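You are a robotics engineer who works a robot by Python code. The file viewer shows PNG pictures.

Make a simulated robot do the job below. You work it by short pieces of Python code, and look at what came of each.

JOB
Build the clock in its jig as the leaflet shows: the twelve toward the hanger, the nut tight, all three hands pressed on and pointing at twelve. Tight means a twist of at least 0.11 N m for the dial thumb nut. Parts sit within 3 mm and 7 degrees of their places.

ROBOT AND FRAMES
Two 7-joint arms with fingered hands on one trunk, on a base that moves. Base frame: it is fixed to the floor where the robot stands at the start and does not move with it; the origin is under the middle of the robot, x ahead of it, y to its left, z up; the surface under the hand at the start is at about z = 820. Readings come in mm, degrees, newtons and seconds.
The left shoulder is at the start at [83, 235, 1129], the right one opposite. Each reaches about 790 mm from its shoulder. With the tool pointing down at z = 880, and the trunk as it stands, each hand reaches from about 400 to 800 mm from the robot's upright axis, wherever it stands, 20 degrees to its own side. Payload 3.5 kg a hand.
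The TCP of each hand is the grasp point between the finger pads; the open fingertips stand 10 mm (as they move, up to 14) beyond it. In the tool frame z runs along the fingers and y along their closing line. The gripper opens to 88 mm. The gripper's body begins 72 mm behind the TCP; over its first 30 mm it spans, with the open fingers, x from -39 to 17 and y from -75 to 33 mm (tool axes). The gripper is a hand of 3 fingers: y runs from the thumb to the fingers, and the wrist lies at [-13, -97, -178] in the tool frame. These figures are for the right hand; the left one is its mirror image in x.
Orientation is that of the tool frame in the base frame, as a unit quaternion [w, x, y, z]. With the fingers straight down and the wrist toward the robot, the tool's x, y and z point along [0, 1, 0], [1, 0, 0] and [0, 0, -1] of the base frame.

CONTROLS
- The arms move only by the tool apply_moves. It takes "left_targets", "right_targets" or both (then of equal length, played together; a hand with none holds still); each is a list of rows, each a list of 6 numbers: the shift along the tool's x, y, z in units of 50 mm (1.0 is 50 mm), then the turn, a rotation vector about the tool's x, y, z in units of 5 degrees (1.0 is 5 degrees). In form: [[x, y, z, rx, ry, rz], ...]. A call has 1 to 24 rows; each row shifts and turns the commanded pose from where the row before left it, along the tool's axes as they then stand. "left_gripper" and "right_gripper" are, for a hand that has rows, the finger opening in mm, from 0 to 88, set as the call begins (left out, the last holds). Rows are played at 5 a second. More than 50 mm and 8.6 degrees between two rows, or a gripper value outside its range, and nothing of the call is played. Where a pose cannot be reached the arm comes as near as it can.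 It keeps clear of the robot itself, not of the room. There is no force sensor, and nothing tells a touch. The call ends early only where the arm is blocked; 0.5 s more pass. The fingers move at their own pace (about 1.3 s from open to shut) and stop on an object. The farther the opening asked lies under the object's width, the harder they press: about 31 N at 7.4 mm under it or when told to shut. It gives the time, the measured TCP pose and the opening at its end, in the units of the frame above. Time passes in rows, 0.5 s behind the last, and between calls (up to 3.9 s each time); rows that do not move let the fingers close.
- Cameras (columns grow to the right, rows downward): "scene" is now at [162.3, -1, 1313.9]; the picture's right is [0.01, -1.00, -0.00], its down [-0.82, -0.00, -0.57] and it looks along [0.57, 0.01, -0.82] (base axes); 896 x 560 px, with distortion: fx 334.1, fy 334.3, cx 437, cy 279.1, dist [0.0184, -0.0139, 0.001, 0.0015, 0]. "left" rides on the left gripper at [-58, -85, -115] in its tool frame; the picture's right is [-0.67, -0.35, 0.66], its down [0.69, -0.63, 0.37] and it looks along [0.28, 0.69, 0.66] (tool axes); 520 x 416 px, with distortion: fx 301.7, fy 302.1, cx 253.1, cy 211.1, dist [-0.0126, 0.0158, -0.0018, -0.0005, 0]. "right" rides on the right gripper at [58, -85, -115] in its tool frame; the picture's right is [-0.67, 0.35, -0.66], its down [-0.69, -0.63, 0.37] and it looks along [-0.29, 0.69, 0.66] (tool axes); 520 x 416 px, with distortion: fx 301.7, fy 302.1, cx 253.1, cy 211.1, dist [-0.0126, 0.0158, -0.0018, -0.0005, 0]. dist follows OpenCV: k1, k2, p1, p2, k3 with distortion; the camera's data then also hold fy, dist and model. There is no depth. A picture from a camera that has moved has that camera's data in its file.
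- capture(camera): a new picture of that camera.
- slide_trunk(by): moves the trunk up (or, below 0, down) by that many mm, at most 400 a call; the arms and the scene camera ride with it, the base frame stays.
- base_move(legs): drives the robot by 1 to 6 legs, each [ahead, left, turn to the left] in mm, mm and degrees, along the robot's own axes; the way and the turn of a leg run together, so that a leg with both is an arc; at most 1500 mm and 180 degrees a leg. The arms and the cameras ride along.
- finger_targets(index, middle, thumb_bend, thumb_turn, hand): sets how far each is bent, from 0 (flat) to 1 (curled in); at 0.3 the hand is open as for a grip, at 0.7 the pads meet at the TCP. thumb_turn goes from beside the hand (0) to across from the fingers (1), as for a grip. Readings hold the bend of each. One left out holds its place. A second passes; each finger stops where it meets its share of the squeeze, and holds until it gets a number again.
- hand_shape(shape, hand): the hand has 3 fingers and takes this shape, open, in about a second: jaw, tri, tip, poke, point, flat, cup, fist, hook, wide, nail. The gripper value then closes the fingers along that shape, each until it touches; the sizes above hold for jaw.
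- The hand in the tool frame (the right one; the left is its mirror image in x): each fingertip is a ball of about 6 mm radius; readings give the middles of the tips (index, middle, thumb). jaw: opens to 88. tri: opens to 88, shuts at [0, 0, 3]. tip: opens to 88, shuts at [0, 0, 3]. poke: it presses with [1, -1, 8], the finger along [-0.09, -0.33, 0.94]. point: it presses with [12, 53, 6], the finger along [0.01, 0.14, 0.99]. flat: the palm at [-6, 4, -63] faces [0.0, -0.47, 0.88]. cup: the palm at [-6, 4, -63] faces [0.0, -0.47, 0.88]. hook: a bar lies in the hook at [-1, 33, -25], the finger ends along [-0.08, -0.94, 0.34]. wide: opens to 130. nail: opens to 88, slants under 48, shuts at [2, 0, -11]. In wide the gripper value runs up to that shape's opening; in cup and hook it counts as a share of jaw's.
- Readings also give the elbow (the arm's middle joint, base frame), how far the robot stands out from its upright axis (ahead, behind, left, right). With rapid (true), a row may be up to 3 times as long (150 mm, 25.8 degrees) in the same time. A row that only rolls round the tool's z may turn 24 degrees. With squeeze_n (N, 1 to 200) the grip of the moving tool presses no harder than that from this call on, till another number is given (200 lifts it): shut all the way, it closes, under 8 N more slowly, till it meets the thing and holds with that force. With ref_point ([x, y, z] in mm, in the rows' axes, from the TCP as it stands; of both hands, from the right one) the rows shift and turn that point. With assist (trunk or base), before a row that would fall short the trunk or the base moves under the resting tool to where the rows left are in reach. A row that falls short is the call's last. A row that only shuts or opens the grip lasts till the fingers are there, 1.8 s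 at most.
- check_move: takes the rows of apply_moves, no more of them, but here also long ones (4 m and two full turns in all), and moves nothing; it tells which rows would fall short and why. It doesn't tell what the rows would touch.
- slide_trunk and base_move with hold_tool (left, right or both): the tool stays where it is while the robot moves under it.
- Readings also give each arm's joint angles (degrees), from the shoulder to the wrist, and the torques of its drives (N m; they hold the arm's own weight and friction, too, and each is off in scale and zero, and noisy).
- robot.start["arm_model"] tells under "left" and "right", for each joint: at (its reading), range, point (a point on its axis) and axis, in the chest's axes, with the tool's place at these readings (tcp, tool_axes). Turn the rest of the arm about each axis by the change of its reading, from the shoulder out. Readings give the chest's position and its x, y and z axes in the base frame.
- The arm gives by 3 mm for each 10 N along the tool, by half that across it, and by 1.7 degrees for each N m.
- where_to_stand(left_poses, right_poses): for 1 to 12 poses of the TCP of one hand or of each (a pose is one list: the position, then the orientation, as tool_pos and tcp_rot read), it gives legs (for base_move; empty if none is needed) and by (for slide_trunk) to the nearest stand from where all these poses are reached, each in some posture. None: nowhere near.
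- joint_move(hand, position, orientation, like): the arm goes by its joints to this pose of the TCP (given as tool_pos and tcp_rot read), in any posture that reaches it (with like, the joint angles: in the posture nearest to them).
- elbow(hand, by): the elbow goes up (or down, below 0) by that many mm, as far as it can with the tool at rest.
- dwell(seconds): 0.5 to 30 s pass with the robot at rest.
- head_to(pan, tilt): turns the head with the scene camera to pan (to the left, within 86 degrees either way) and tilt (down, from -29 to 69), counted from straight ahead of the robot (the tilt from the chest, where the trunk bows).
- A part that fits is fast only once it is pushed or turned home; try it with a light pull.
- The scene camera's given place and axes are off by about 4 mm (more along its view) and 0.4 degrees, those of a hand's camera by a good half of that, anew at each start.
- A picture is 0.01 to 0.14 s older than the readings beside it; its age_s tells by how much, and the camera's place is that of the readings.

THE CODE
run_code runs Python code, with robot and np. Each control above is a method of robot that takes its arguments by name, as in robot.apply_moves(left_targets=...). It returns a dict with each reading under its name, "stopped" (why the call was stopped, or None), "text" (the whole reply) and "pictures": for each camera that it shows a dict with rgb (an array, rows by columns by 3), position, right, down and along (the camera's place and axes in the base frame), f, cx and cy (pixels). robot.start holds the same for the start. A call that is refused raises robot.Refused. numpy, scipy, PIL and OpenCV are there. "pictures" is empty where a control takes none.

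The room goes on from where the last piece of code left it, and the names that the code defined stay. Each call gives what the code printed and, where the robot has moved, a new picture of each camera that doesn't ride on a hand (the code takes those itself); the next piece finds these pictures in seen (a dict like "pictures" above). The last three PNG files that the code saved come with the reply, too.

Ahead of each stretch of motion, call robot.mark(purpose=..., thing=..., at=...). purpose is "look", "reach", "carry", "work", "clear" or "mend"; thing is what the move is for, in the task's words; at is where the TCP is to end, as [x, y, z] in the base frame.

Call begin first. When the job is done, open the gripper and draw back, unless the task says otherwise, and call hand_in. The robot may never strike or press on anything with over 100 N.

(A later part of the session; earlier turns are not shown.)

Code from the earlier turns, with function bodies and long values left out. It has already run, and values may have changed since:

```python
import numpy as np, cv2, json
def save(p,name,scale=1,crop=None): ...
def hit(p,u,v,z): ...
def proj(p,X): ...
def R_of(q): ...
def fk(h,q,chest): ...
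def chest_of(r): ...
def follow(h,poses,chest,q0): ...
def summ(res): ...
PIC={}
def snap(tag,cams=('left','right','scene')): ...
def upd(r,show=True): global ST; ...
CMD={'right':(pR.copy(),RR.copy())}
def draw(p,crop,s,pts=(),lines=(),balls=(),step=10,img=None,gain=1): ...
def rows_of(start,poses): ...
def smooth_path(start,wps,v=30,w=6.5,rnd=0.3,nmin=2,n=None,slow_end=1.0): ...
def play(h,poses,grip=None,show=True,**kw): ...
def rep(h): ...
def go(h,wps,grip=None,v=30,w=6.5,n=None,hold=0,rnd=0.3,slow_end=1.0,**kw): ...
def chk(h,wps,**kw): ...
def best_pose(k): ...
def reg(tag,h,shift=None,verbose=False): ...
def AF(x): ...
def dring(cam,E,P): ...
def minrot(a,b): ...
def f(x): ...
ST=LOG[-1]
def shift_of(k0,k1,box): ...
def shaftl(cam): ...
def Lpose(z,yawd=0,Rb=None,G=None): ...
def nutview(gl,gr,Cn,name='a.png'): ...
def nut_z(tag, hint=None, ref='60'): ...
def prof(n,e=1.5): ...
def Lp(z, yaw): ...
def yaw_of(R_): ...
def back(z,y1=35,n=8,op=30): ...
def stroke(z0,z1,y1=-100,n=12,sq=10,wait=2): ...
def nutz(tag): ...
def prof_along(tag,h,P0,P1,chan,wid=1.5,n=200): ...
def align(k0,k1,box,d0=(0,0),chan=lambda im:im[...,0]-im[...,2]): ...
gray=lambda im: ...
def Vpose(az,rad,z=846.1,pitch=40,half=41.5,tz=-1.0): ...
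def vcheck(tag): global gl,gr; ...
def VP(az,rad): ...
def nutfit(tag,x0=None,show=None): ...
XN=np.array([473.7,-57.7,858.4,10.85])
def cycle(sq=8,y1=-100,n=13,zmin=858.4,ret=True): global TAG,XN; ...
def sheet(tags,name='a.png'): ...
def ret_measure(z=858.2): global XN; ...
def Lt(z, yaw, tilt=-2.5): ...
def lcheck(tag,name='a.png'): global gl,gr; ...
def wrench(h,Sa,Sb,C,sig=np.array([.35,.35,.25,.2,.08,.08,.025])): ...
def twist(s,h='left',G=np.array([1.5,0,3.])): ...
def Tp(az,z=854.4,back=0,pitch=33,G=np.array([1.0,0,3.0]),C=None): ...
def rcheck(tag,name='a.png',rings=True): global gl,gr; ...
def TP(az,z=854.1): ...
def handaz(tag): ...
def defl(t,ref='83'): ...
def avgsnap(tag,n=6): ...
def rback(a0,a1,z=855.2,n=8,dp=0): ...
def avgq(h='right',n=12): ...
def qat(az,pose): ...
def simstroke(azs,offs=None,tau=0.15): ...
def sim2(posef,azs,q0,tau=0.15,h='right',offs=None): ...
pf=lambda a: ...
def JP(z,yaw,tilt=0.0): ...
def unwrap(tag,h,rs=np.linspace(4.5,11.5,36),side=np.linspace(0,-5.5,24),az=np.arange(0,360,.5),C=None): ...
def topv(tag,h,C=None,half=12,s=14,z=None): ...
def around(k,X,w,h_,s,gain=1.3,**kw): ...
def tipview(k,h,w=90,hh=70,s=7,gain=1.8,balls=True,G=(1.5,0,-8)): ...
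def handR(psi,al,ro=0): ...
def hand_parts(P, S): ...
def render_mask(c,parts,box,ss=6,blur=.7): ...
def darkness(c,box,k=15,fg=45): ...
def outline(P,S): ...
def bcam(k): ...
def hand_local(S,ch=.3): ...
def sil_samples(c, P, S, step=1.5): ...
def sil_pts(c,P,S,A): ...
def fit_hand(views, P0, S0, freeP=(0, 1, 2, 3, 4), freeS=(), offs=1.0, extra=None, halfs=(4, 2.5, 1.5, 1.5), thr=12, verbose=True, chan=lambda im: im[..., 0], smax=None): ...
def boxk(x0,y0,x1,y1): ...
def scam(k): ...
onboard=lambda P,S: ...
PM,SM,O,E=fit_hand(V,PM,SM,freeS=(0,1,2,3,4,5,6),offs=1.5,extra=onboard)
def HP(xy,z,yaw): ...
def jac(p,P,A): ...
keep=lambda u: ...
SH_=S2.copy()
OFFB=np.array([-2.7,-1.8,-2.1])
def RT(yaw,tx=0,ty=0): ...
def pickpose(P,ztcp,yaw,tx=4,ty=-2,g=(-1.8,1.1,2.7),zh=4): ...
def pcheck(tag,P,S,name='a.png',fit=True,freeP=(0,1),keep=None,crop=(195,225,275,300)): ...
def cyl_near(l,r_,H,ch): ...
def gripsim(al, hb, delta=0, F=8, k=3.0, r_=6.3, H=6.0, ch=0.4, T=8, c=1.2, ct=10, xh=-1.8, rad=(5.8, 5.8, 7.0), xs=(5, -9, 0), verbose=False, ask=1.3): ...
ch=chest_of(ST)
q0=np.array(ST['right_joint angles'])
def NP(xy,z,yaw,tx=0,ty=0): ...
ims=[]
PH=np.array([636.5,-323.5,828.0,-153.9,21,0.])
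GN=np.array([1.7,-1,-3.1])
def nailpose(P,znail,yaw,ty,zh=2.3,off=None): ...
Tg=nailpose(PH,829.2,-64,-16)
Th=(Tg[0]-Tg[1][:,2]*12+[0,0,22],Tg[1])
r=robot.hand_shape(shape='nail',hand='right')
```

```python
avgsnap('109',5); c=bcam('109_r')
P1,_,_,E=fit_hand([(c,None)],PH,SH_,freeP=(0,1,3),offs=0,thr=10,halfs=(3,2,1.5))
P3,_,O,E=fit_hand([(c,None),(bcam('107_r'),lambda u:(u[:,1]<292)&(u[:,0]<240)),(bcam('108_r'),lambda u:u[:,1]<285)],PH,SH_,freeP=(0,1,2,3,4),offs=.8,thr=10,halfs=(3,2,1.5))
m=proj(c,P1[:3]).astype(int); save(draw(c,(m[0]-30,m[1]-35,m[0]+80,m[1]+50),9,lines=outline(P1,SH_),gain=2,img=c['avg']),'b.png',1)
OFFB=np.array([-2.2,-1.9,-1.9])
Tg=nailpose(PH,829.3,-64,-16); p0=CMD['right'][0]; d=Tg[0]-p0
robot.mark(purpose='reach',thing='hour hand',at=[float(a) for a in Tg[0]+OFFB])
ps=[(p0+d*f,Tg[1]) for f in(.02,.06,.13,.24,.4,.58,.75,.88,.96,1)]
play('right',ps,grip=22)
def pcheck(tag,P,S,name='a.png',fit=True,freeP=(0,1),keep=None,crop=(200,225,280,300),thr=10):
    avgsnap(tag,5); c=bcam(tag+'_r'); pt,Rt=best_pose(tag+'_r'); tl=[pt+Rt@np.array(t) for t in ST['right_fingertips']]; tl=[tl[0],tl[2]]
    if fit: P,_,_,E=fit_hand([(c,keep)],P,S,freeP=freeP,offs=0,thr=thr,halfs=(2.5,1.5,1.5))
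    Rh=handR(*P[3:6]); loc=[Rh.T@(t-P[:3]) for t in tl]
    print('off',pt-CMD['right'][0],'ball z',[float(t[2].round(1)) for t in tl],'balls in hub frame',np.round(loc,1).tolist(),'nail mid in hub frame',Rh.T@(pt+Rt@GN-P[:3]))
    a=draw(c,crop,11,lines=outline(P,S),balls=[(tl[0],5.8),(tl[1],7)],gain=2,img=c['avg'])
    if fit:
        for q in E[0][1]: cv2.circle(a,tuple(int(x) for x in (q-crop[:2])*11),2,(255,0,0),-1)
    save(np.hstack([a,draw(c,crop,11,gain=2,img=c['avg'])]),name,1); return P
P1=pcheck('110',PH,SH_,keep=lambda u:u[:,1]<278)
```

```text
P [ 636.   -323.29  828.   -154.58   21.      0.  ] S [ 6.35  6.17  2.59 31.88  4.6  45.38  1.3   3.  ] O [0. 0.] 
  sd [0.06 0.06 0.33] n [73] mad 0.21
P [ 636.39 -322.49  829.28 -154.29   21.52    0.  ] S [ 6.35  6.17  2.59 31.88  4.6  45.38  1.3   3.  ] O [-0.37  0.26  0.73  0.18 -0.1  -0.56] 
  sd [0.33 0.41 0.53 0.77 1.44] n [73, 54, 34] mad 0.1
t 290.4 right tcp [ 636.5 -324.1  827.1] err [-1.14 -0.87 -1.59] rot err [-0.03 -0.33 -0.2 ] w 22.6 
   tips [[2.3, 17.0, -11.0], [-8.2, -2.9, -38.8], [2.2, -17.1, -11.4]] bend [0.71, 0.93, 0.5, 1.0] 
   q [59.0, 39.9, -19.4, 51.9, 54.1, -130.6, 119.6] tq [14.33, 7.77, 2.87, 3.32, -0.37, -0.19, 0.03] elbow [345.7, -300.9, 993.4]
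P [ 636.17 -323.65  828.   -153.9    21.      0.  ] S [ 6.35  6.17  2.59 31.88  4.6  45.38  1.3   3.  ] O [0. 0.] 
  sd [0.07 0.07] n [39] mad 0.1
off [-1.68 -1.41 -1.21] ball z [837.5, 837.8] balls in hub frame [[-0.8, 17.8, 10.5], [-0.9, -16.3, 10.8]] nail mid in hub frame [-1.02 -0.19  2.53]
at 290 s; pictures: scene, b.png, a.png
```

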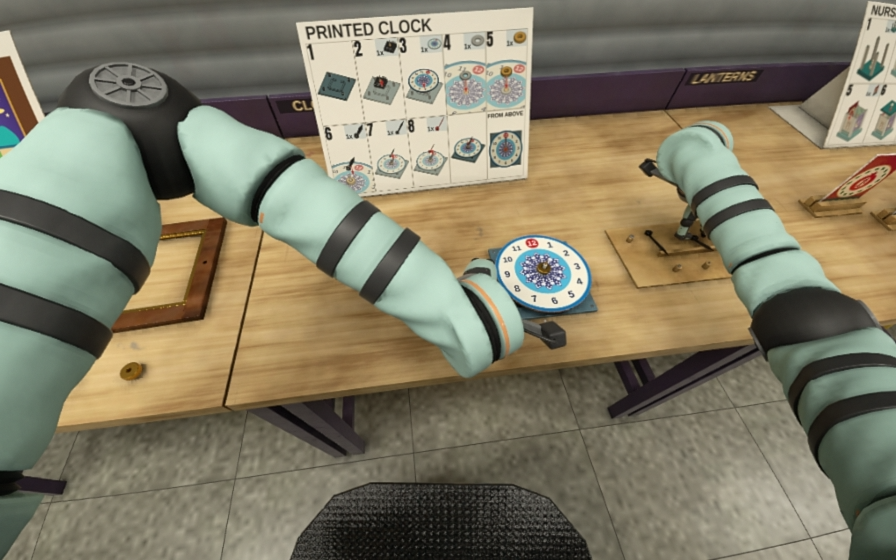

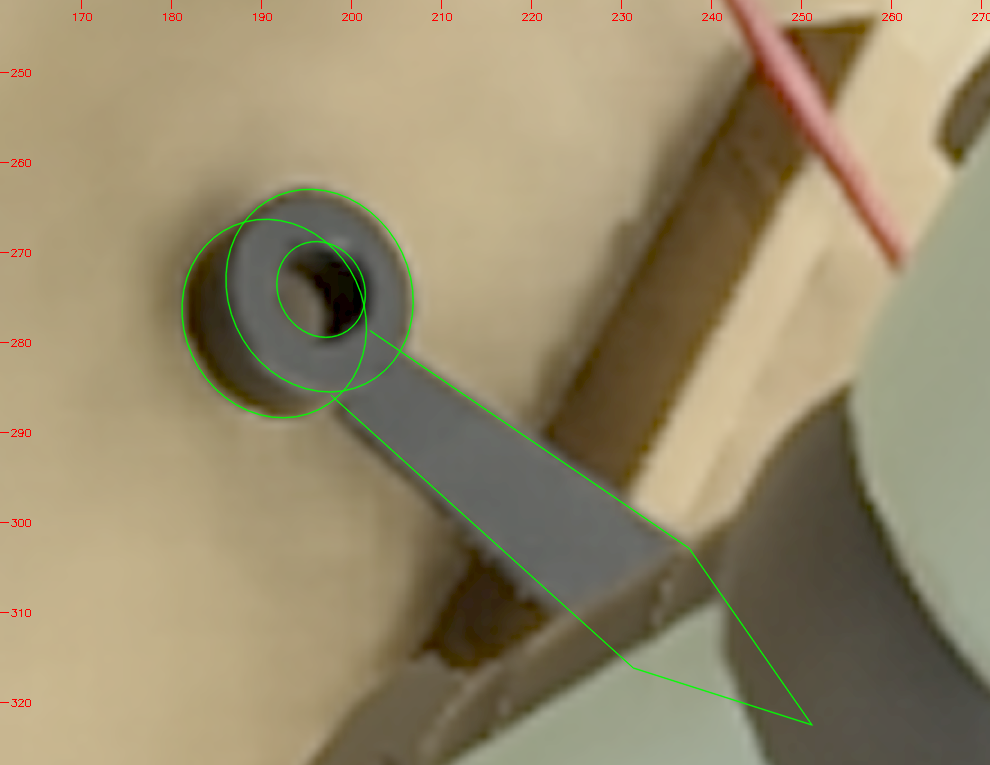

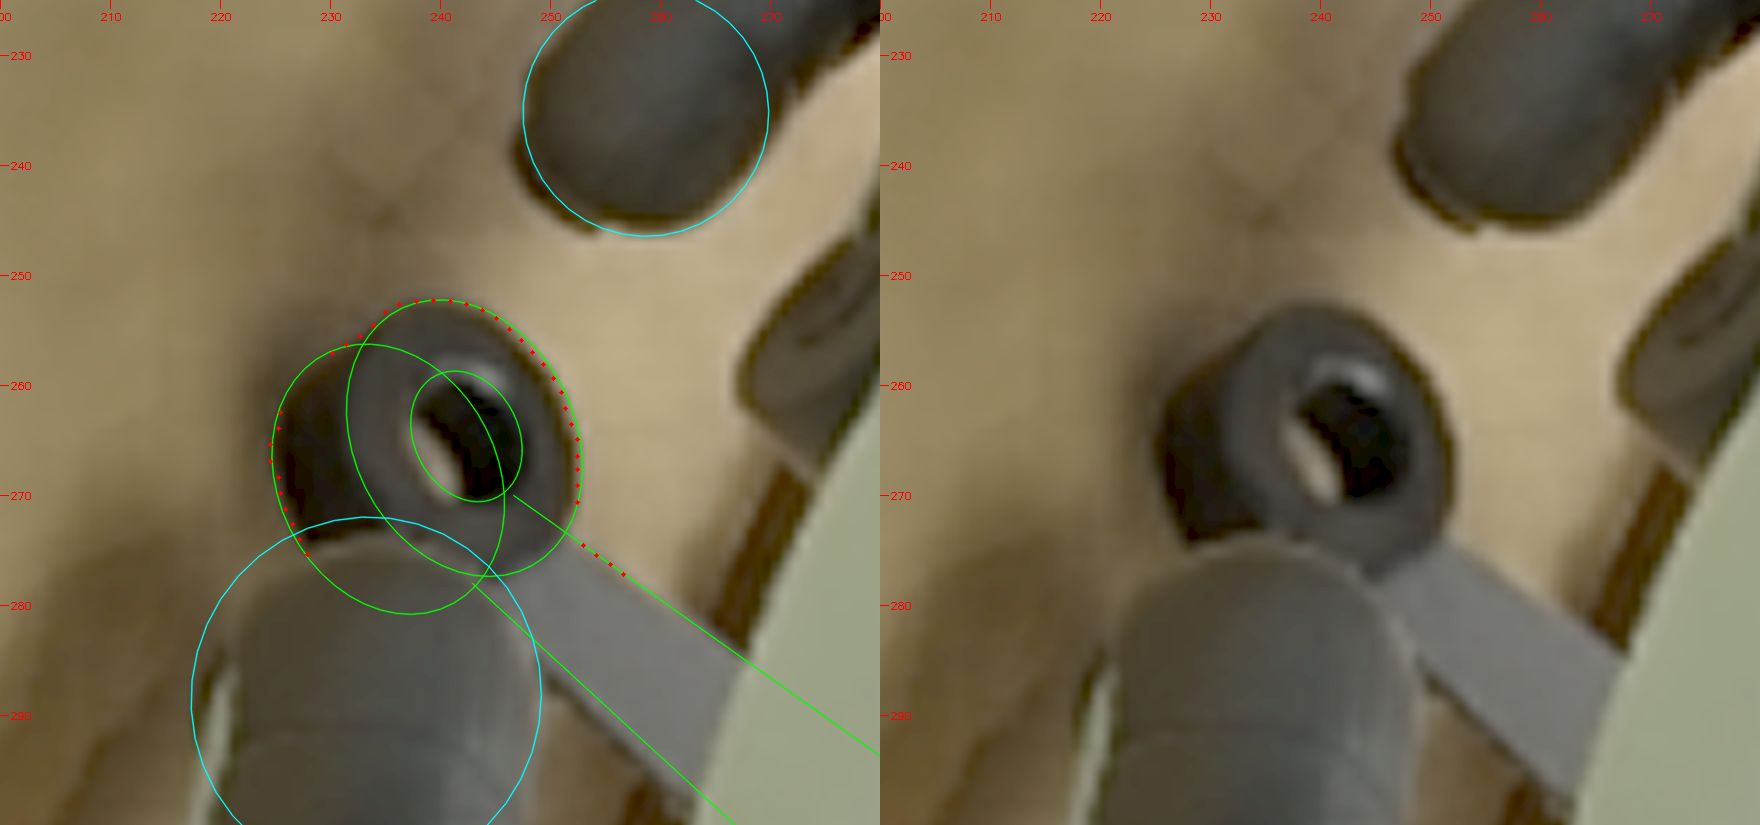

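```python
V=[(bcam('110_r'),lambda u:u[:,1]<278),(bcam('109_r'),None),(bcam('107_r'),lambda u:(u[:,1]<292)&(u[:,0]<240)),(bcam('108_r'),lambda u:u[:,1]<285),(bcam('51_r'),None),(bcam('49_r'),None)]
P3,_,O,E=fit_hand(V,PH,SH_,freeP=(0,1,2,3,4),offs=.8,thr=10,halfs=(3,2,1.5))
P3,_,_,E=fit_hand(V[:1],P3,SH_,freeP=(0,1),offs=0,thr=10,halfs=(2,1.5))
pt,Rt=best_pose('110_r'); Rh=handR(*P3[3:6]); e=Rh.T@(pt+Rt@np.array([2.0,-.5,-3.1])-P3[:3]); print(e)
d=Rh@np.array([-e[0],-e[1]*.5,0]); print(d)
T=(CMD['right'][0]+d,CMD['right'][1])
robot.mark(purpose='reach',thing='hour hand',at=[float(a) for a in pt+d])
play('right',[T]*6,grip=0,squeeze_n=5)
P1=pcheck('111',P3,SH_,keep=lambda u:(u[:,1]<272)&(u[:,1]>256))
```

```text
P [ 636.42 -322.61  828.84 -154.     20.85    0.  ] S [ 6.35  6.17  2.59 31.88  4.6  45.38  1.3   3.  ] O [-0.04 -0.17 -0.02  0.31  0.96  0.07  0.16 -0.63 -0.03  0.14 -0.47 -0.51] 
  sd [0.23 0.26 0.29 0.22 0.17] n [40, 74, 54, 34, 76, 77] mad 0.1
P [ 636.51 -322.63  828.84 -154.     20.85    0.  ] S [ 6.35  6.17  2.59 31.88  4.6  45.38  1.3   3.  ] O [0. 0.] 
  sd [0.07 0.07] n [40] mad 0.11
[-0.92  1.07  1.51]
[-1.01  0.1   0.33]
t 292.0 right tcp [ 635.5 -325.7  828.3] err [-1.13 -2.58 -0.72] rot err [-0.03 -0.33 -0.2 ] w 7.4 
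   tips [[3.3, 8.9, -9.9], [-7.4, -3.7, -44.1], [1.4, -11.5, -12.0]] bend [0.74, 0.96, 0.5, 1.0] 
   q [58.7, 39.9, -19.0, 52.6, 54.4, -131.5, 120.0] tq [14.17, 7.52, 2.64, 2.76, -0.1, 0.03, 0.01] elbow [343.9, -303.7, 992.6]
P [ 637.39 -322.42  828.84 -154.     20.85    0.  ] S [ 6.35  6.17  2.59 31.88  4.6  45.38  1.3   3.  ] O [0. 0.] 
  sd [0.25 0.13] n [11] mad 0.09
off [-1.76 -1.86 -0.85] ball z [836.8, 839.3] balls in hub frame [[0.6, 10.1, 8.3], [2.5, -10.3, 10.2]] nail mid in hub frame [1.51 0.2  1.41]
at 292 s; pictures: scene, a.png
```

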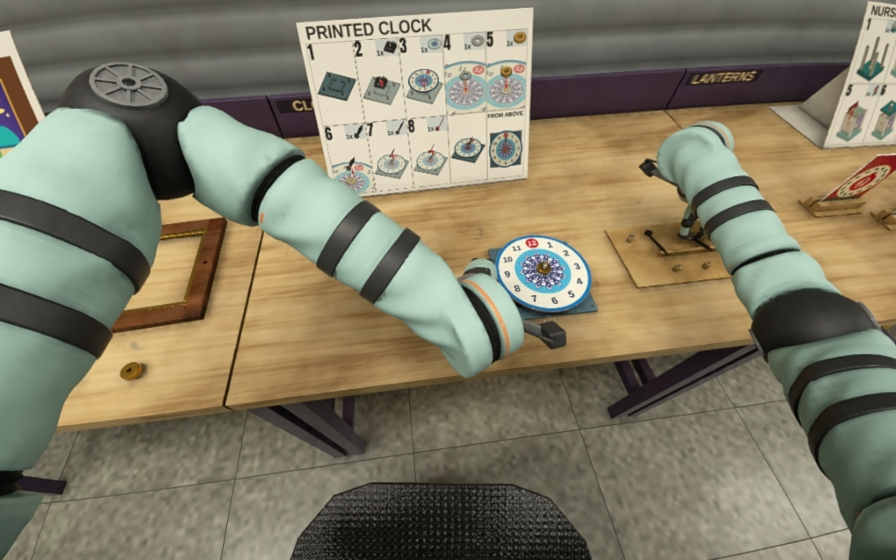

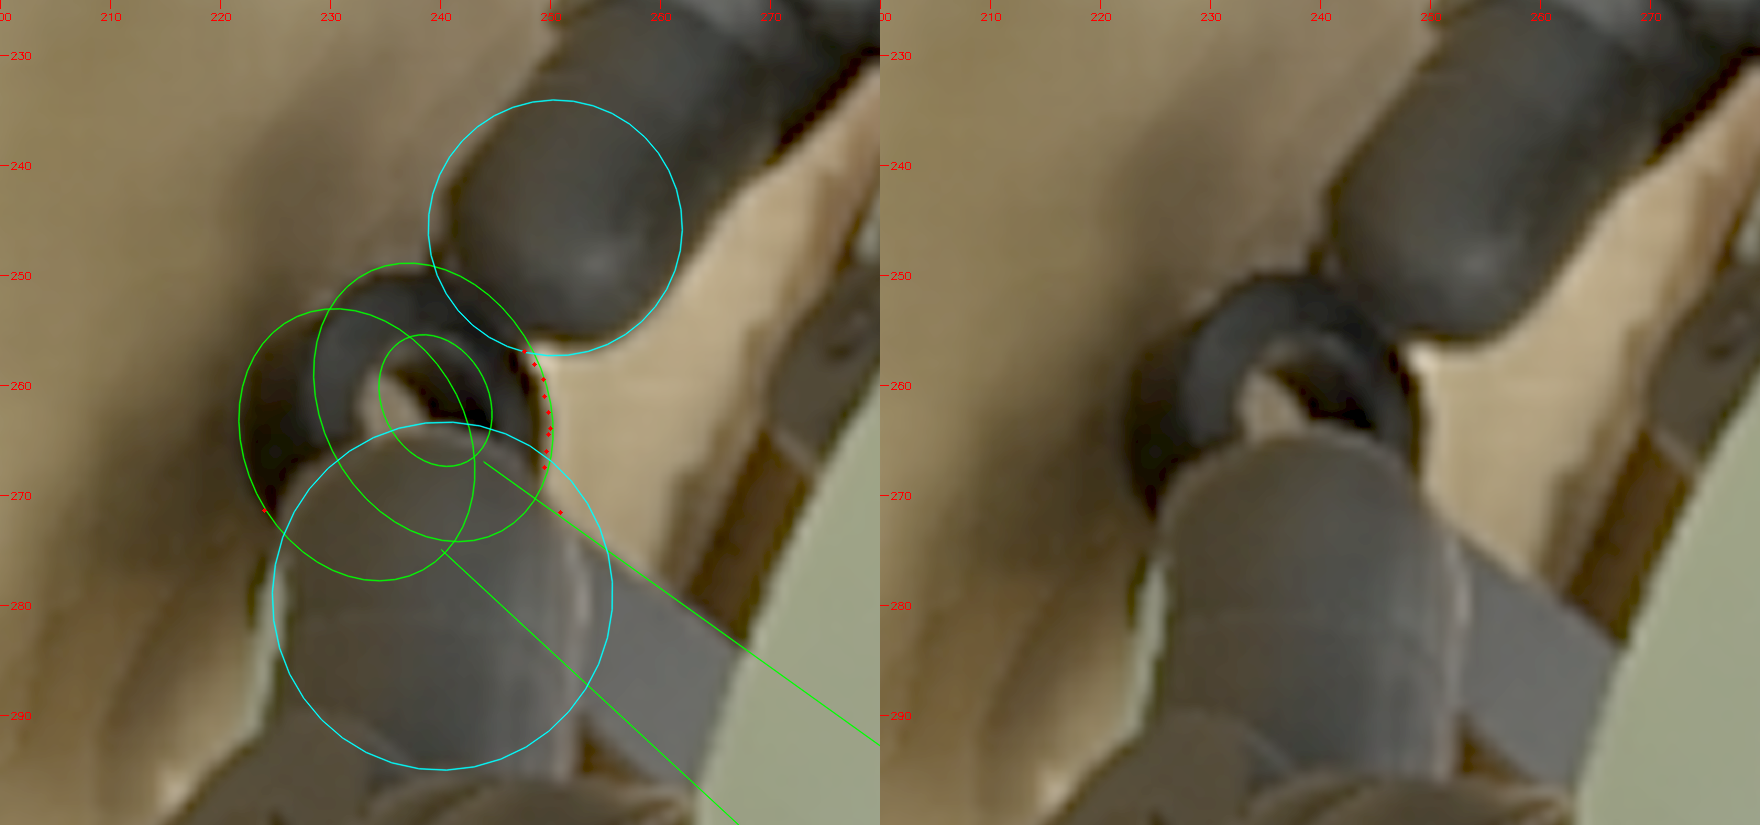

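```python
OJ=np.array([-1.0,-2.2,-2.5])
def overshaft(zb,yaw,g,tx=0,ty=0): R_=RT(yaw,tx,ty); return (np.r_[XN[:2],zb]-R_@np.array(g)-OJ,R_)
Thov=overshaft(885,113.7,(2.8,-1,-.6))
robot.mark(purpose='carry',thing='hour hand',at=[float(a) for a in Thov[0]+OJ])
p0,R0=CMD['right']
play('right',[(p0+[0,0,z],R0) for z in(2,7,14,20)])
avgsnap('112',4); im=PIC['112_r']['avg']; dark=im[258:267,223:229,0].mean(); print('hub patch',dark,'beside',im[245:255,205:215,0].mean(),'w',ST['right_gripper_width'])
save(np.hstack([draw(PIC[k],(200,225,280,300),10,gain=2,img=PIC[k]['avg']) for k in('111_r','112_r')]),'b.png',1)
if dark<55 and ST['right_gripper_width']>4.5:
    W=[(p0+[-12,10,48],RT(-52,0,-12)),(np.array([575,-225,897.]),RT(22,0,-3)),(np.array([497,-95,900.]),RT(98,0,0)),(Thov[0]+[1,-2,9],RT(112,0,0)),Thov]
    ps=smooth_path(CMD['right'],W,v=40,w=9.5,rnd=.45,n=24)
    rows=np.array(rows_of(CMD['right'],ps)); print('max step',np.linalg.norm(rows[:,:3],axis=1).max()*50,np.linalg.norm(rows[:,3:],axis=1).max()*5)
    play('right',ps,rapid=True)
    avgsnap('113',6); gl=reg('113','left'); gr=reg('113','right'); gl['avg']=PIC['113_l']['avg']; gr['avg']=PIC['113_r']['avg']
    print(gl['D'],gr['D'],gr['tool'][0]-CMD['right'][0])
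    PJ=np.r_[XN[:2],885,23.7,0,0]
    save(np.hstack([draw(gl,(295,30,395,120),9,lines=outline(PJ,SH_),gain=1.6,img=gl['avg']),draw(gr,(190,225,290,315),9,lines=outline(PJ,SH_),gain=1.8,img=gr['avg'])]),'a.png',1)
```

```text
t 293.3 right tcp [ 635.1 -326.7  847.3] err [-1.53 -3.58 -1.72] rot err [-0.03 -0.33 -0.2 ] w 6.4 
   tips [[3.3, 8.9, -9.9], [-7.4, -3.0, -46.9], [1.9, -11.8, -11.2]] bend [0.74, 0.99, 0.5, 1.0] 
   q [59.4, 40.9, -18.6, 54.5, 57.5, -135.6, 121.7] tq [14.81, 7.33, 3.05, 2.95, -0.36, -0.19, 0.06] elbow [351.9, -305.9, 999.5]
hub patch 18.768518 beside 122.21 w 6.4
max step 25.236971536912435 8.061439991161762
t 298.6 right tcp [475.2 -54.2 883.8] err [-1.62 -0.95 -3.1 ] rot err [-0.02  0.11 -0.05] w 0.0 
   tips [[2.6, 2.8, -9.6], [-7.2, -1.4, -48.0], [2.7, -6.1, -11.4]] bend [0.76, 1.0, 0.54, 1.0] 
   q [52.3, 43.6, -23.6, 90.6, 126.8, -112.7, -20.0] tq [12.77, 5.69, 4.76, 2.43, 0.24, 0.33, 0.06] elbow [326.0, -330.1, 976.7]
[472.   -55.82 847.61  -0.1   -0.04  23.59] [473.57 -55.4  847.32   0.02   0.1   23.53] [-2.14 -2.31 -2.27]
at 299 s; pictures: scene, b.png, a.png
```

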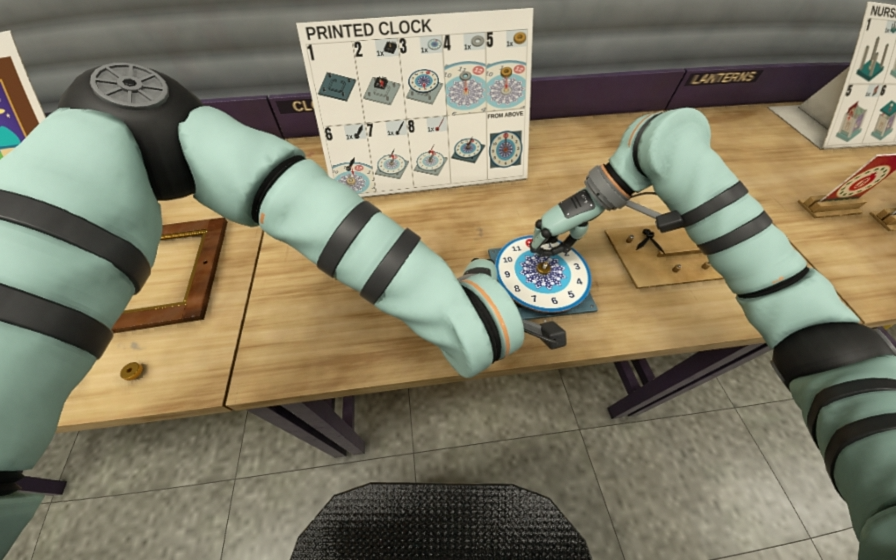

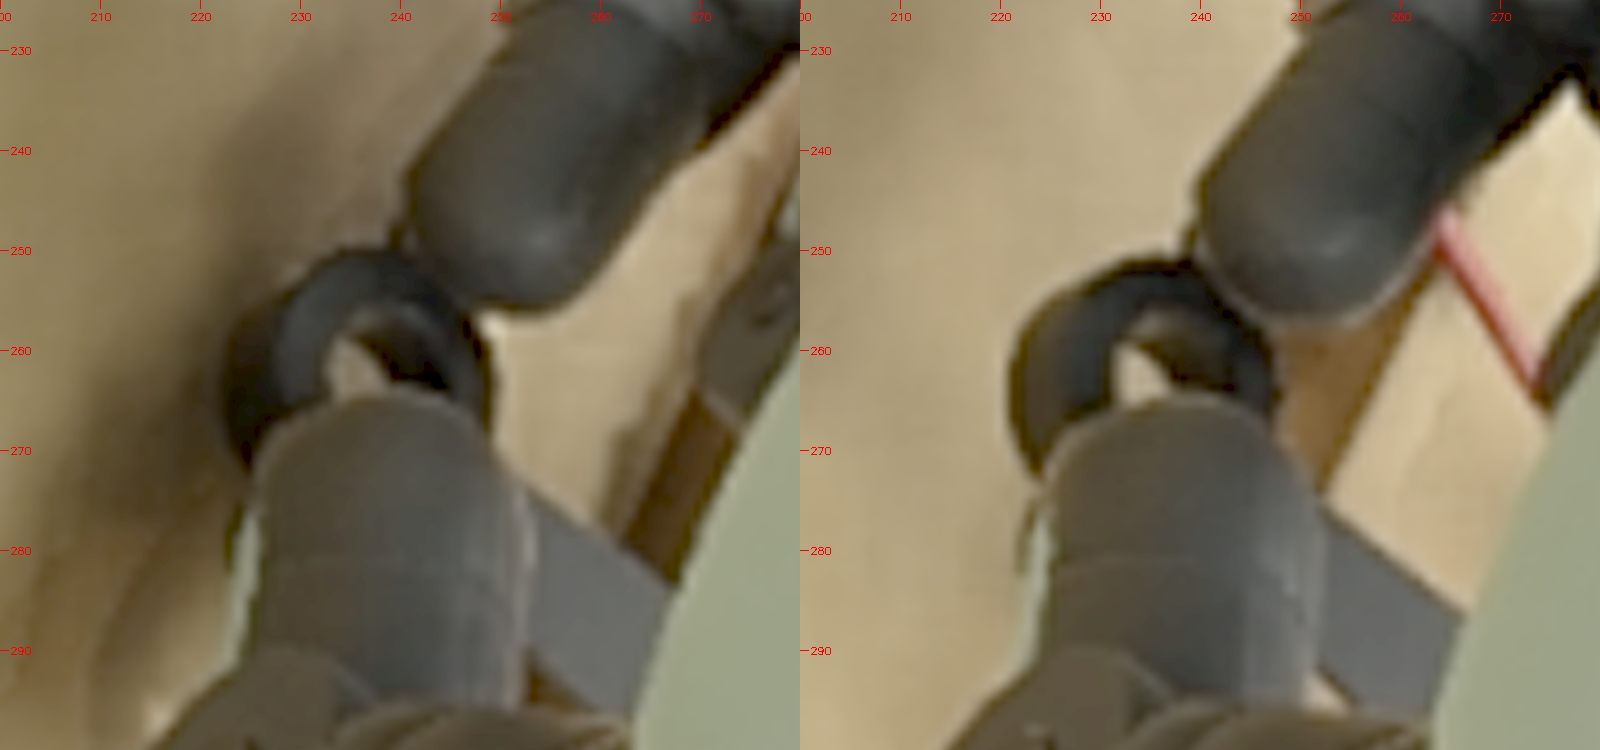

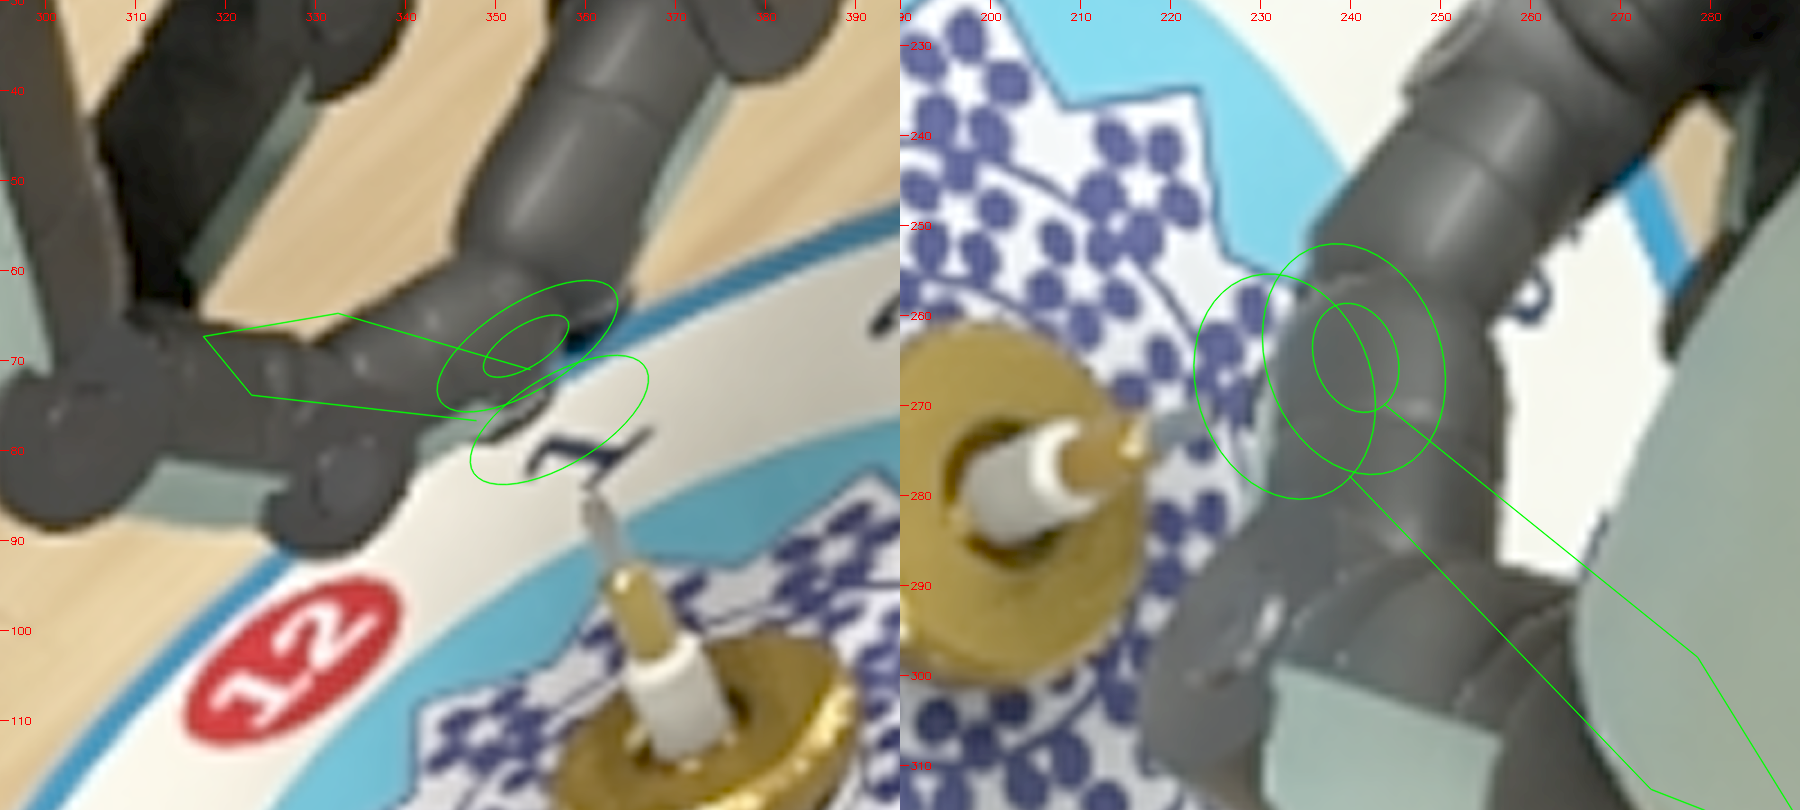

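```python
def sceneavg(tag,n=10):
    acc=[np.asarray(robot.capture(camera='scene')['pictures']['scene']['rgb']).astype(np.float32) for i in range(n-1)]
    snap(tag,('scene',)); PIC[tag+'_s']['avg']=np.mean(acc+[np.asarray(PIC[tag+'_s']['rgb'])],0); return PIC[tag+'_s']
c=sceneavg('113',12)
save(np.hstack([draw(PIC['107_s'],(610,215,700,285),10,gain=1.3),draw(c,(610,215,700,285),10,gain=1.3,img=c['avg'])]),'a.png',1)
save(np.hstack([PIC['113_l']['rgb'],PIC['113_r']['rgb']]),'b.png',1.7)
```

```text
at 299 s; pictures: a.png, b.png
```

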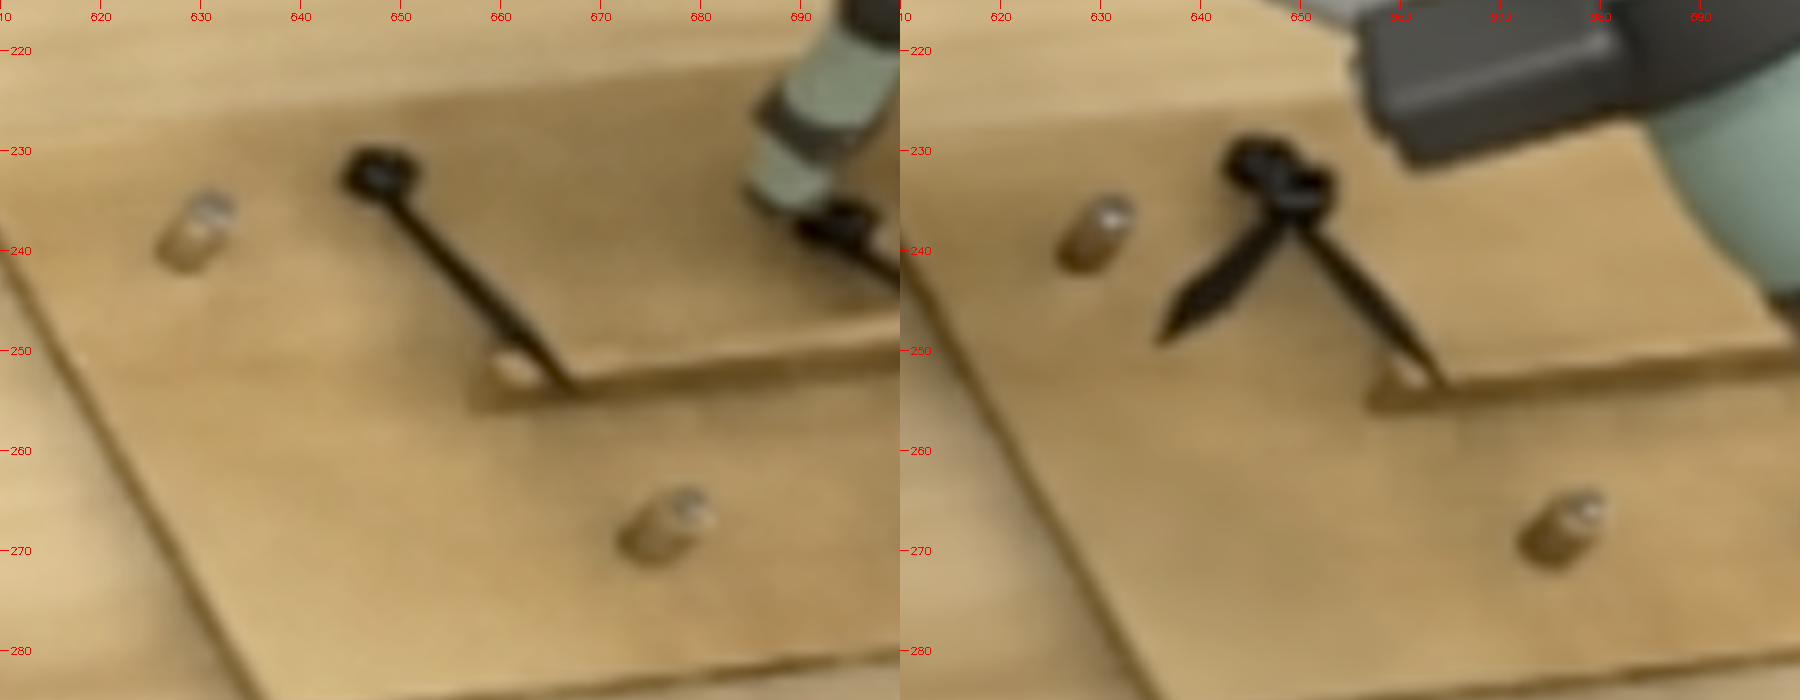

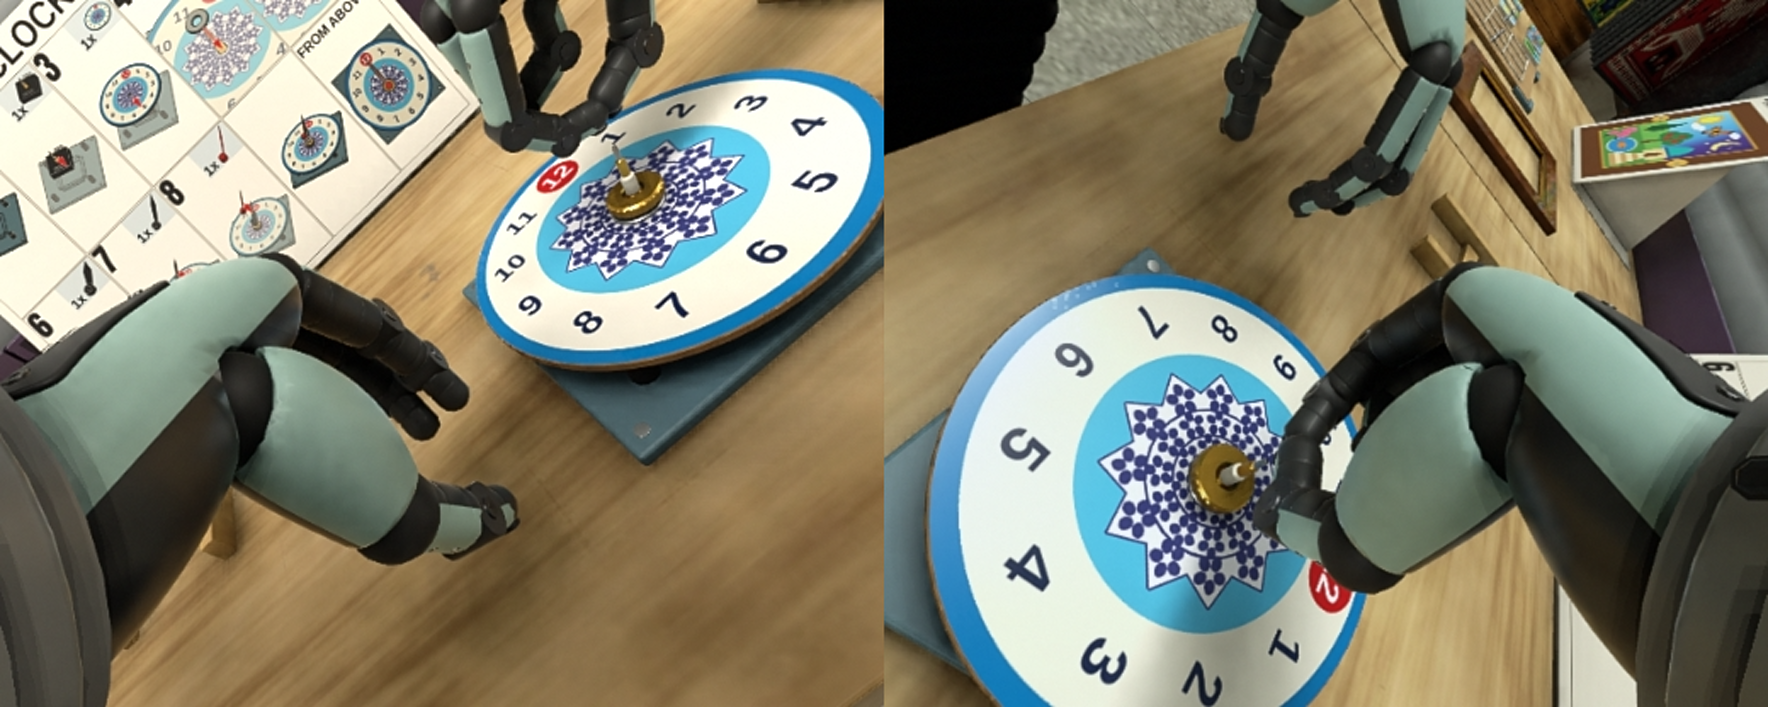

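```python
pt,Rt=gr['tool']; tl=[pt+Rt@np.array(t) for t in ST['right_fingertips']]
gridl=[np.array([pt+Rt@np.array([2.6,y,z]) for z in(-20,0)]) for y in np.arange(-11.6,9,5)]+[np.array([pt+Rt@np.array([2.6,y,z]) for y in(-12,9)]) for z in(-13,-8,-3)]
a=draw(gl,(325,42,380,88),18,gain=2.4,img=gl['avg']); b=draw(gl,(325,42,380,88),18,gain=2.4,img=gl['avg'],balls=[(tl[0],5.8),(tl[2],6.2)],lines=gridl)
print(Rt.T@(gl['position']-pt))
save(np.hstack([a,b]),'a.png',1)
ims=[]
for k in('40','41','42'):
    g1=reg(k,'left'); g2=reg(k,'right'); p_,R_=g2['tool']; t_=[p_+R_@np.array(t) for t in PIC[k+'_r']['state']['right_fingertips']]; m=proj(g1,p_+R_@[1.6,-1,-7]).astype(int)
    gr_=[np.array([p_+R_@np.array([1.6,y,z]) for z in(-20,0)]) for y in np.arange(-16,15,5)]+[np.array([p_+R_@np.array([1.6,y,z]) for y in(-16,14)]) for z in(-13,-8,-3)]
    ims.append(np.vstack([draw(g1,(m[0]-35,m[1]-30,m[0]+35,m[1]+30),9,gain=2.2),draw(g1,(m[0]-35,m[1]-30,m[0]+35,m[1]+30),9,gain=2.2,balls=[(t_[0],5.8),(t_[2],6.2)],lines=gr_)])); print(R_.T@(g1['position']-p_))
save(np.hstack(ims),'b.png',1)
```

```text
[ 170.79   92.   -106.26]
[214.39   0.48 -99.82]
[ 216.85    0.13 -136.16]
[ 216.72   -0.03 -137.48]
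at 299 s; pictures: a.png, b.png
```

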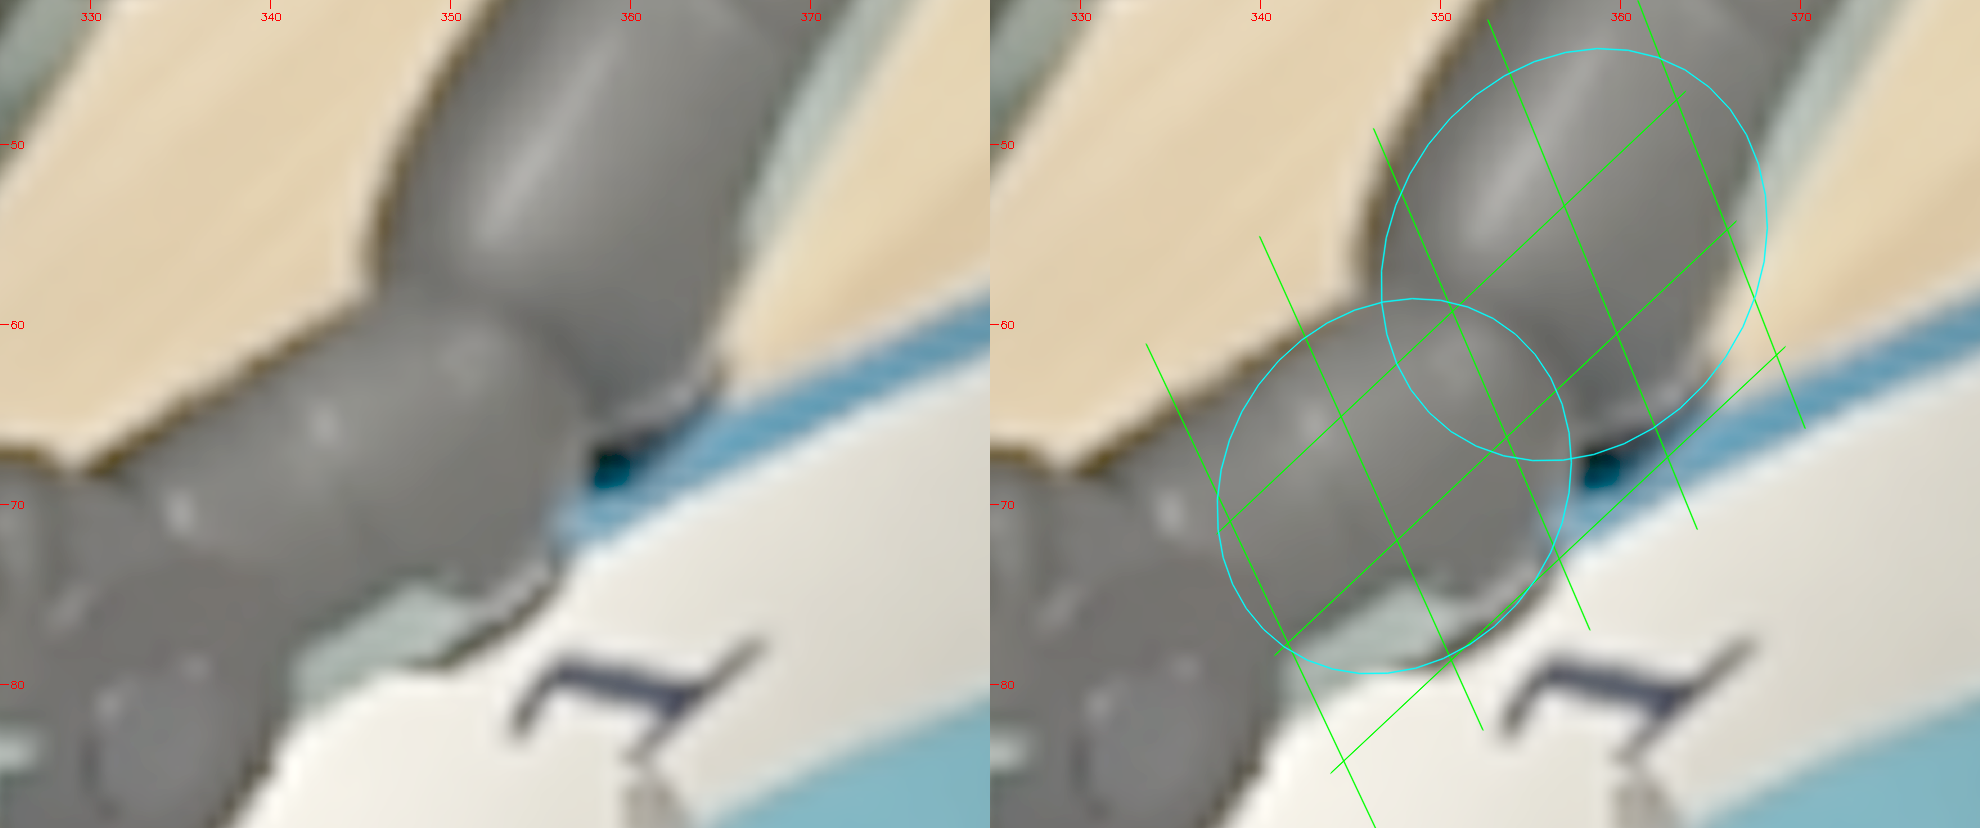

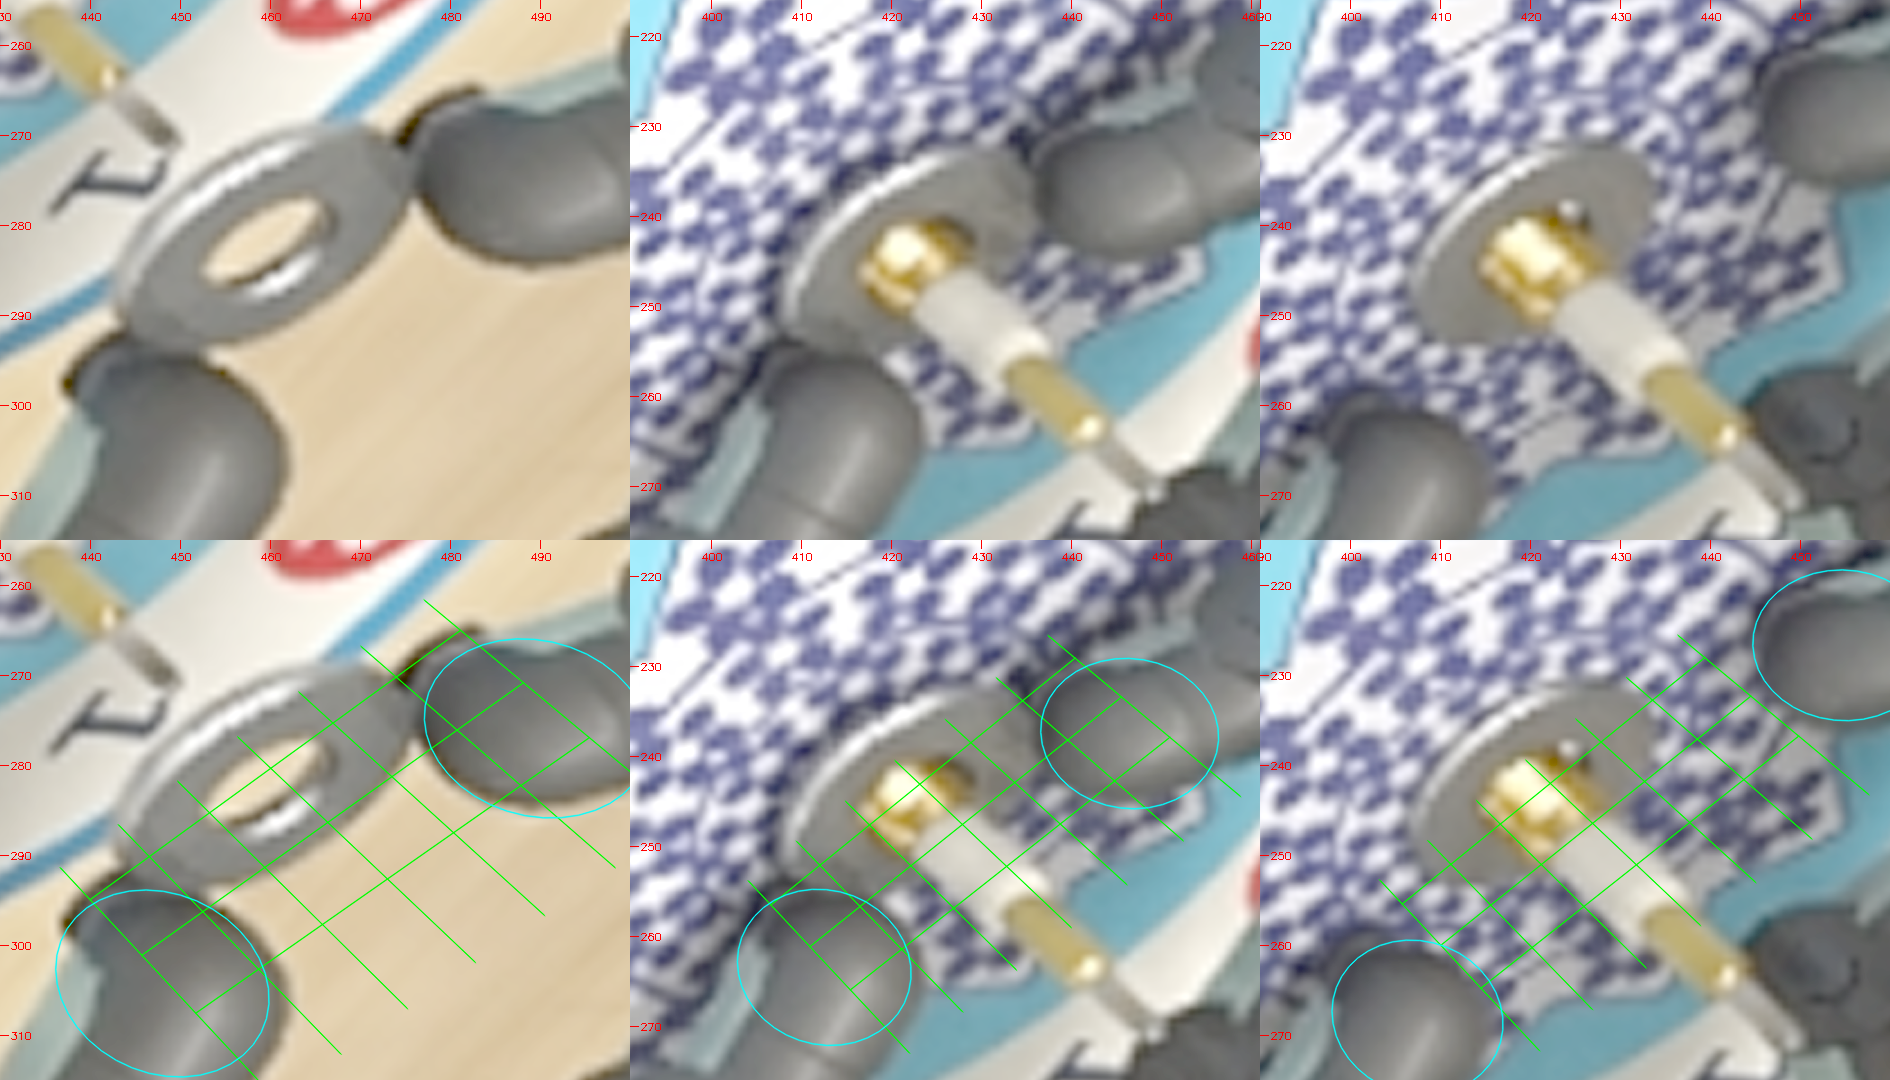

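```python
cs=dict(PIC['113_s'])
# scene offset from the earlier, known lie of the minute hand
PM0=np.array([628.9,-243.0,827.6,-158.45,12.3,0.]); c7=dict(PIC['107_s'])
_,_,O,_=fit_hand([(c7,None)],PM0,SM,freeP=(),offs=5,halfs=(4,2.5,1.5)); print(O)
cs['cx']+=O[0,0]; cs['cy']+=O[0,1]
hub=hit(cs,650,234.3,829.5); tip=hit(cs,635.3,249.9,826.5); print(hub,tip,np.linalg.norm((tip-hub)[:2]),np.degrees(np.arctan2(*(tip-hub)[1::-1])))
for z in(829.5,832,835): 
    hub=hit(cs,650,234.3,z); print(z,hub,np.linalg.norm((tip-hub)[:2]),np.degrees(np.arctan2(*(tip-hub)[1::-1])))
print('minute hub',hit(cs,646,231.2,830.5),'tip',hit(cs,665,253.8,841))
PM=PM0.copy(); PM[:2]=hit(cs,646,231.2,830.5)[:2]-handR(*PM[3:6])[:2,2]*3
PH=np.r_[hit(cs,650,234.3,829.5)[:2],826.3,155,0,0]
save(draw(cs,(625,220,675,262),20,gain=1.8,img=cs['avg'],lines=outline(PM,SM)+outline(PH,SH_)),'a.png',1)
ch=chest_of(ST); q0=np.array(ST['right_joint angles'])
for yp,ypl in((65,-66.3),(-115,113.7)):
    W=[NP([540,-150],900,(113+yp)/2+20*(yp<0)),NP([612,-238],860,yp),NP([612,-238],826,yp),NP([612,-238],870,yp),NP([540,-150],900,(yp+ypl)/2),NP([485,-52.5],890,ypl),NP([485,-52.5],858,ypl)]
    pc=smooth_path(CMD['right'],W,v=38,w=7.5); rc=follow('right',pc,ch,q0); q=rc[-1][0]; _,_,P_,_=fk('right',q,ch)
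    print(yp,len(pc),summ(rc),np.round(q),'elbow',P_[3].round(),'wrist',P_[5].round(),P_[6].round()); chk('right',W,v=38,w=7.5)
print(CMD['left'],ST['left_elbow'])
```

```text
P [ 628.9  -243.    827.6  -158.45   12.3     0.  ] S [ 6.31  6.17  1.93 44.69  3.46 64.43  1.24  2.  ] O [ 4.02 -1.2 ] 
  sd [] n [42] mad 0.17
[[ 4.02 -1.2 ]]
[ 627.66 -246.59  829.5 ] [ 582.64 -219.39  826.5 ] 52.60615804381783 148.86039793437357
829.5 [ 627.66 -246.59  829.5 ] 52.60615804381783 148.86039793437357
832 [ 624.94 -245.21  832.  ] 49.55859405394896 148.59781686088888
835 [ 621.67 -243.55  835.  ] 45.90309188630265 148.23670590352114
minute hub [ 632.98 -239.26  830.5 ] tip [ 572.87 -262.54  841.  ]
65 33 (e12 m1 s0.36 z982) [ 128.   24. -142.   93.  131.  -73.  171.] elbow [ 342. -118. 1262.] wrist [ 433.   29. 1033.] [447.  -1. 989.]
33 rows; every row is in reach
right fingertips at the last pose, as now bent (base frame): [[486.0, -57.0, 864.0], [475.0, -57.0, 901.0], [481.0, -49.0, 865.0]]
-115 75 (e22 m1 s0.19 z998) [ 56.  48. -36.  85. 126. -99. -32.] elbow [ 337. -338.  998.] wrist [ 537. -134. 1033.] [ 523. -104.  989.]
75 rows; every row is in reach
right fingertips at the last pose, as now bent (base frame): [[480.0, -51.0, 864.0], [491.0, -52.0, 901.0], [485.0, -59.0, 865.0]]
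(array([370.,  23., 879.]), array([[-0.25,  0.95,  0.18],
       [ 0.95,  0.28, -0.13],
       [-0.17,  0.14, -0.98]])) [256.9, 289.4, 1166.4]
at 299 s; pictures: scene, a.png
```

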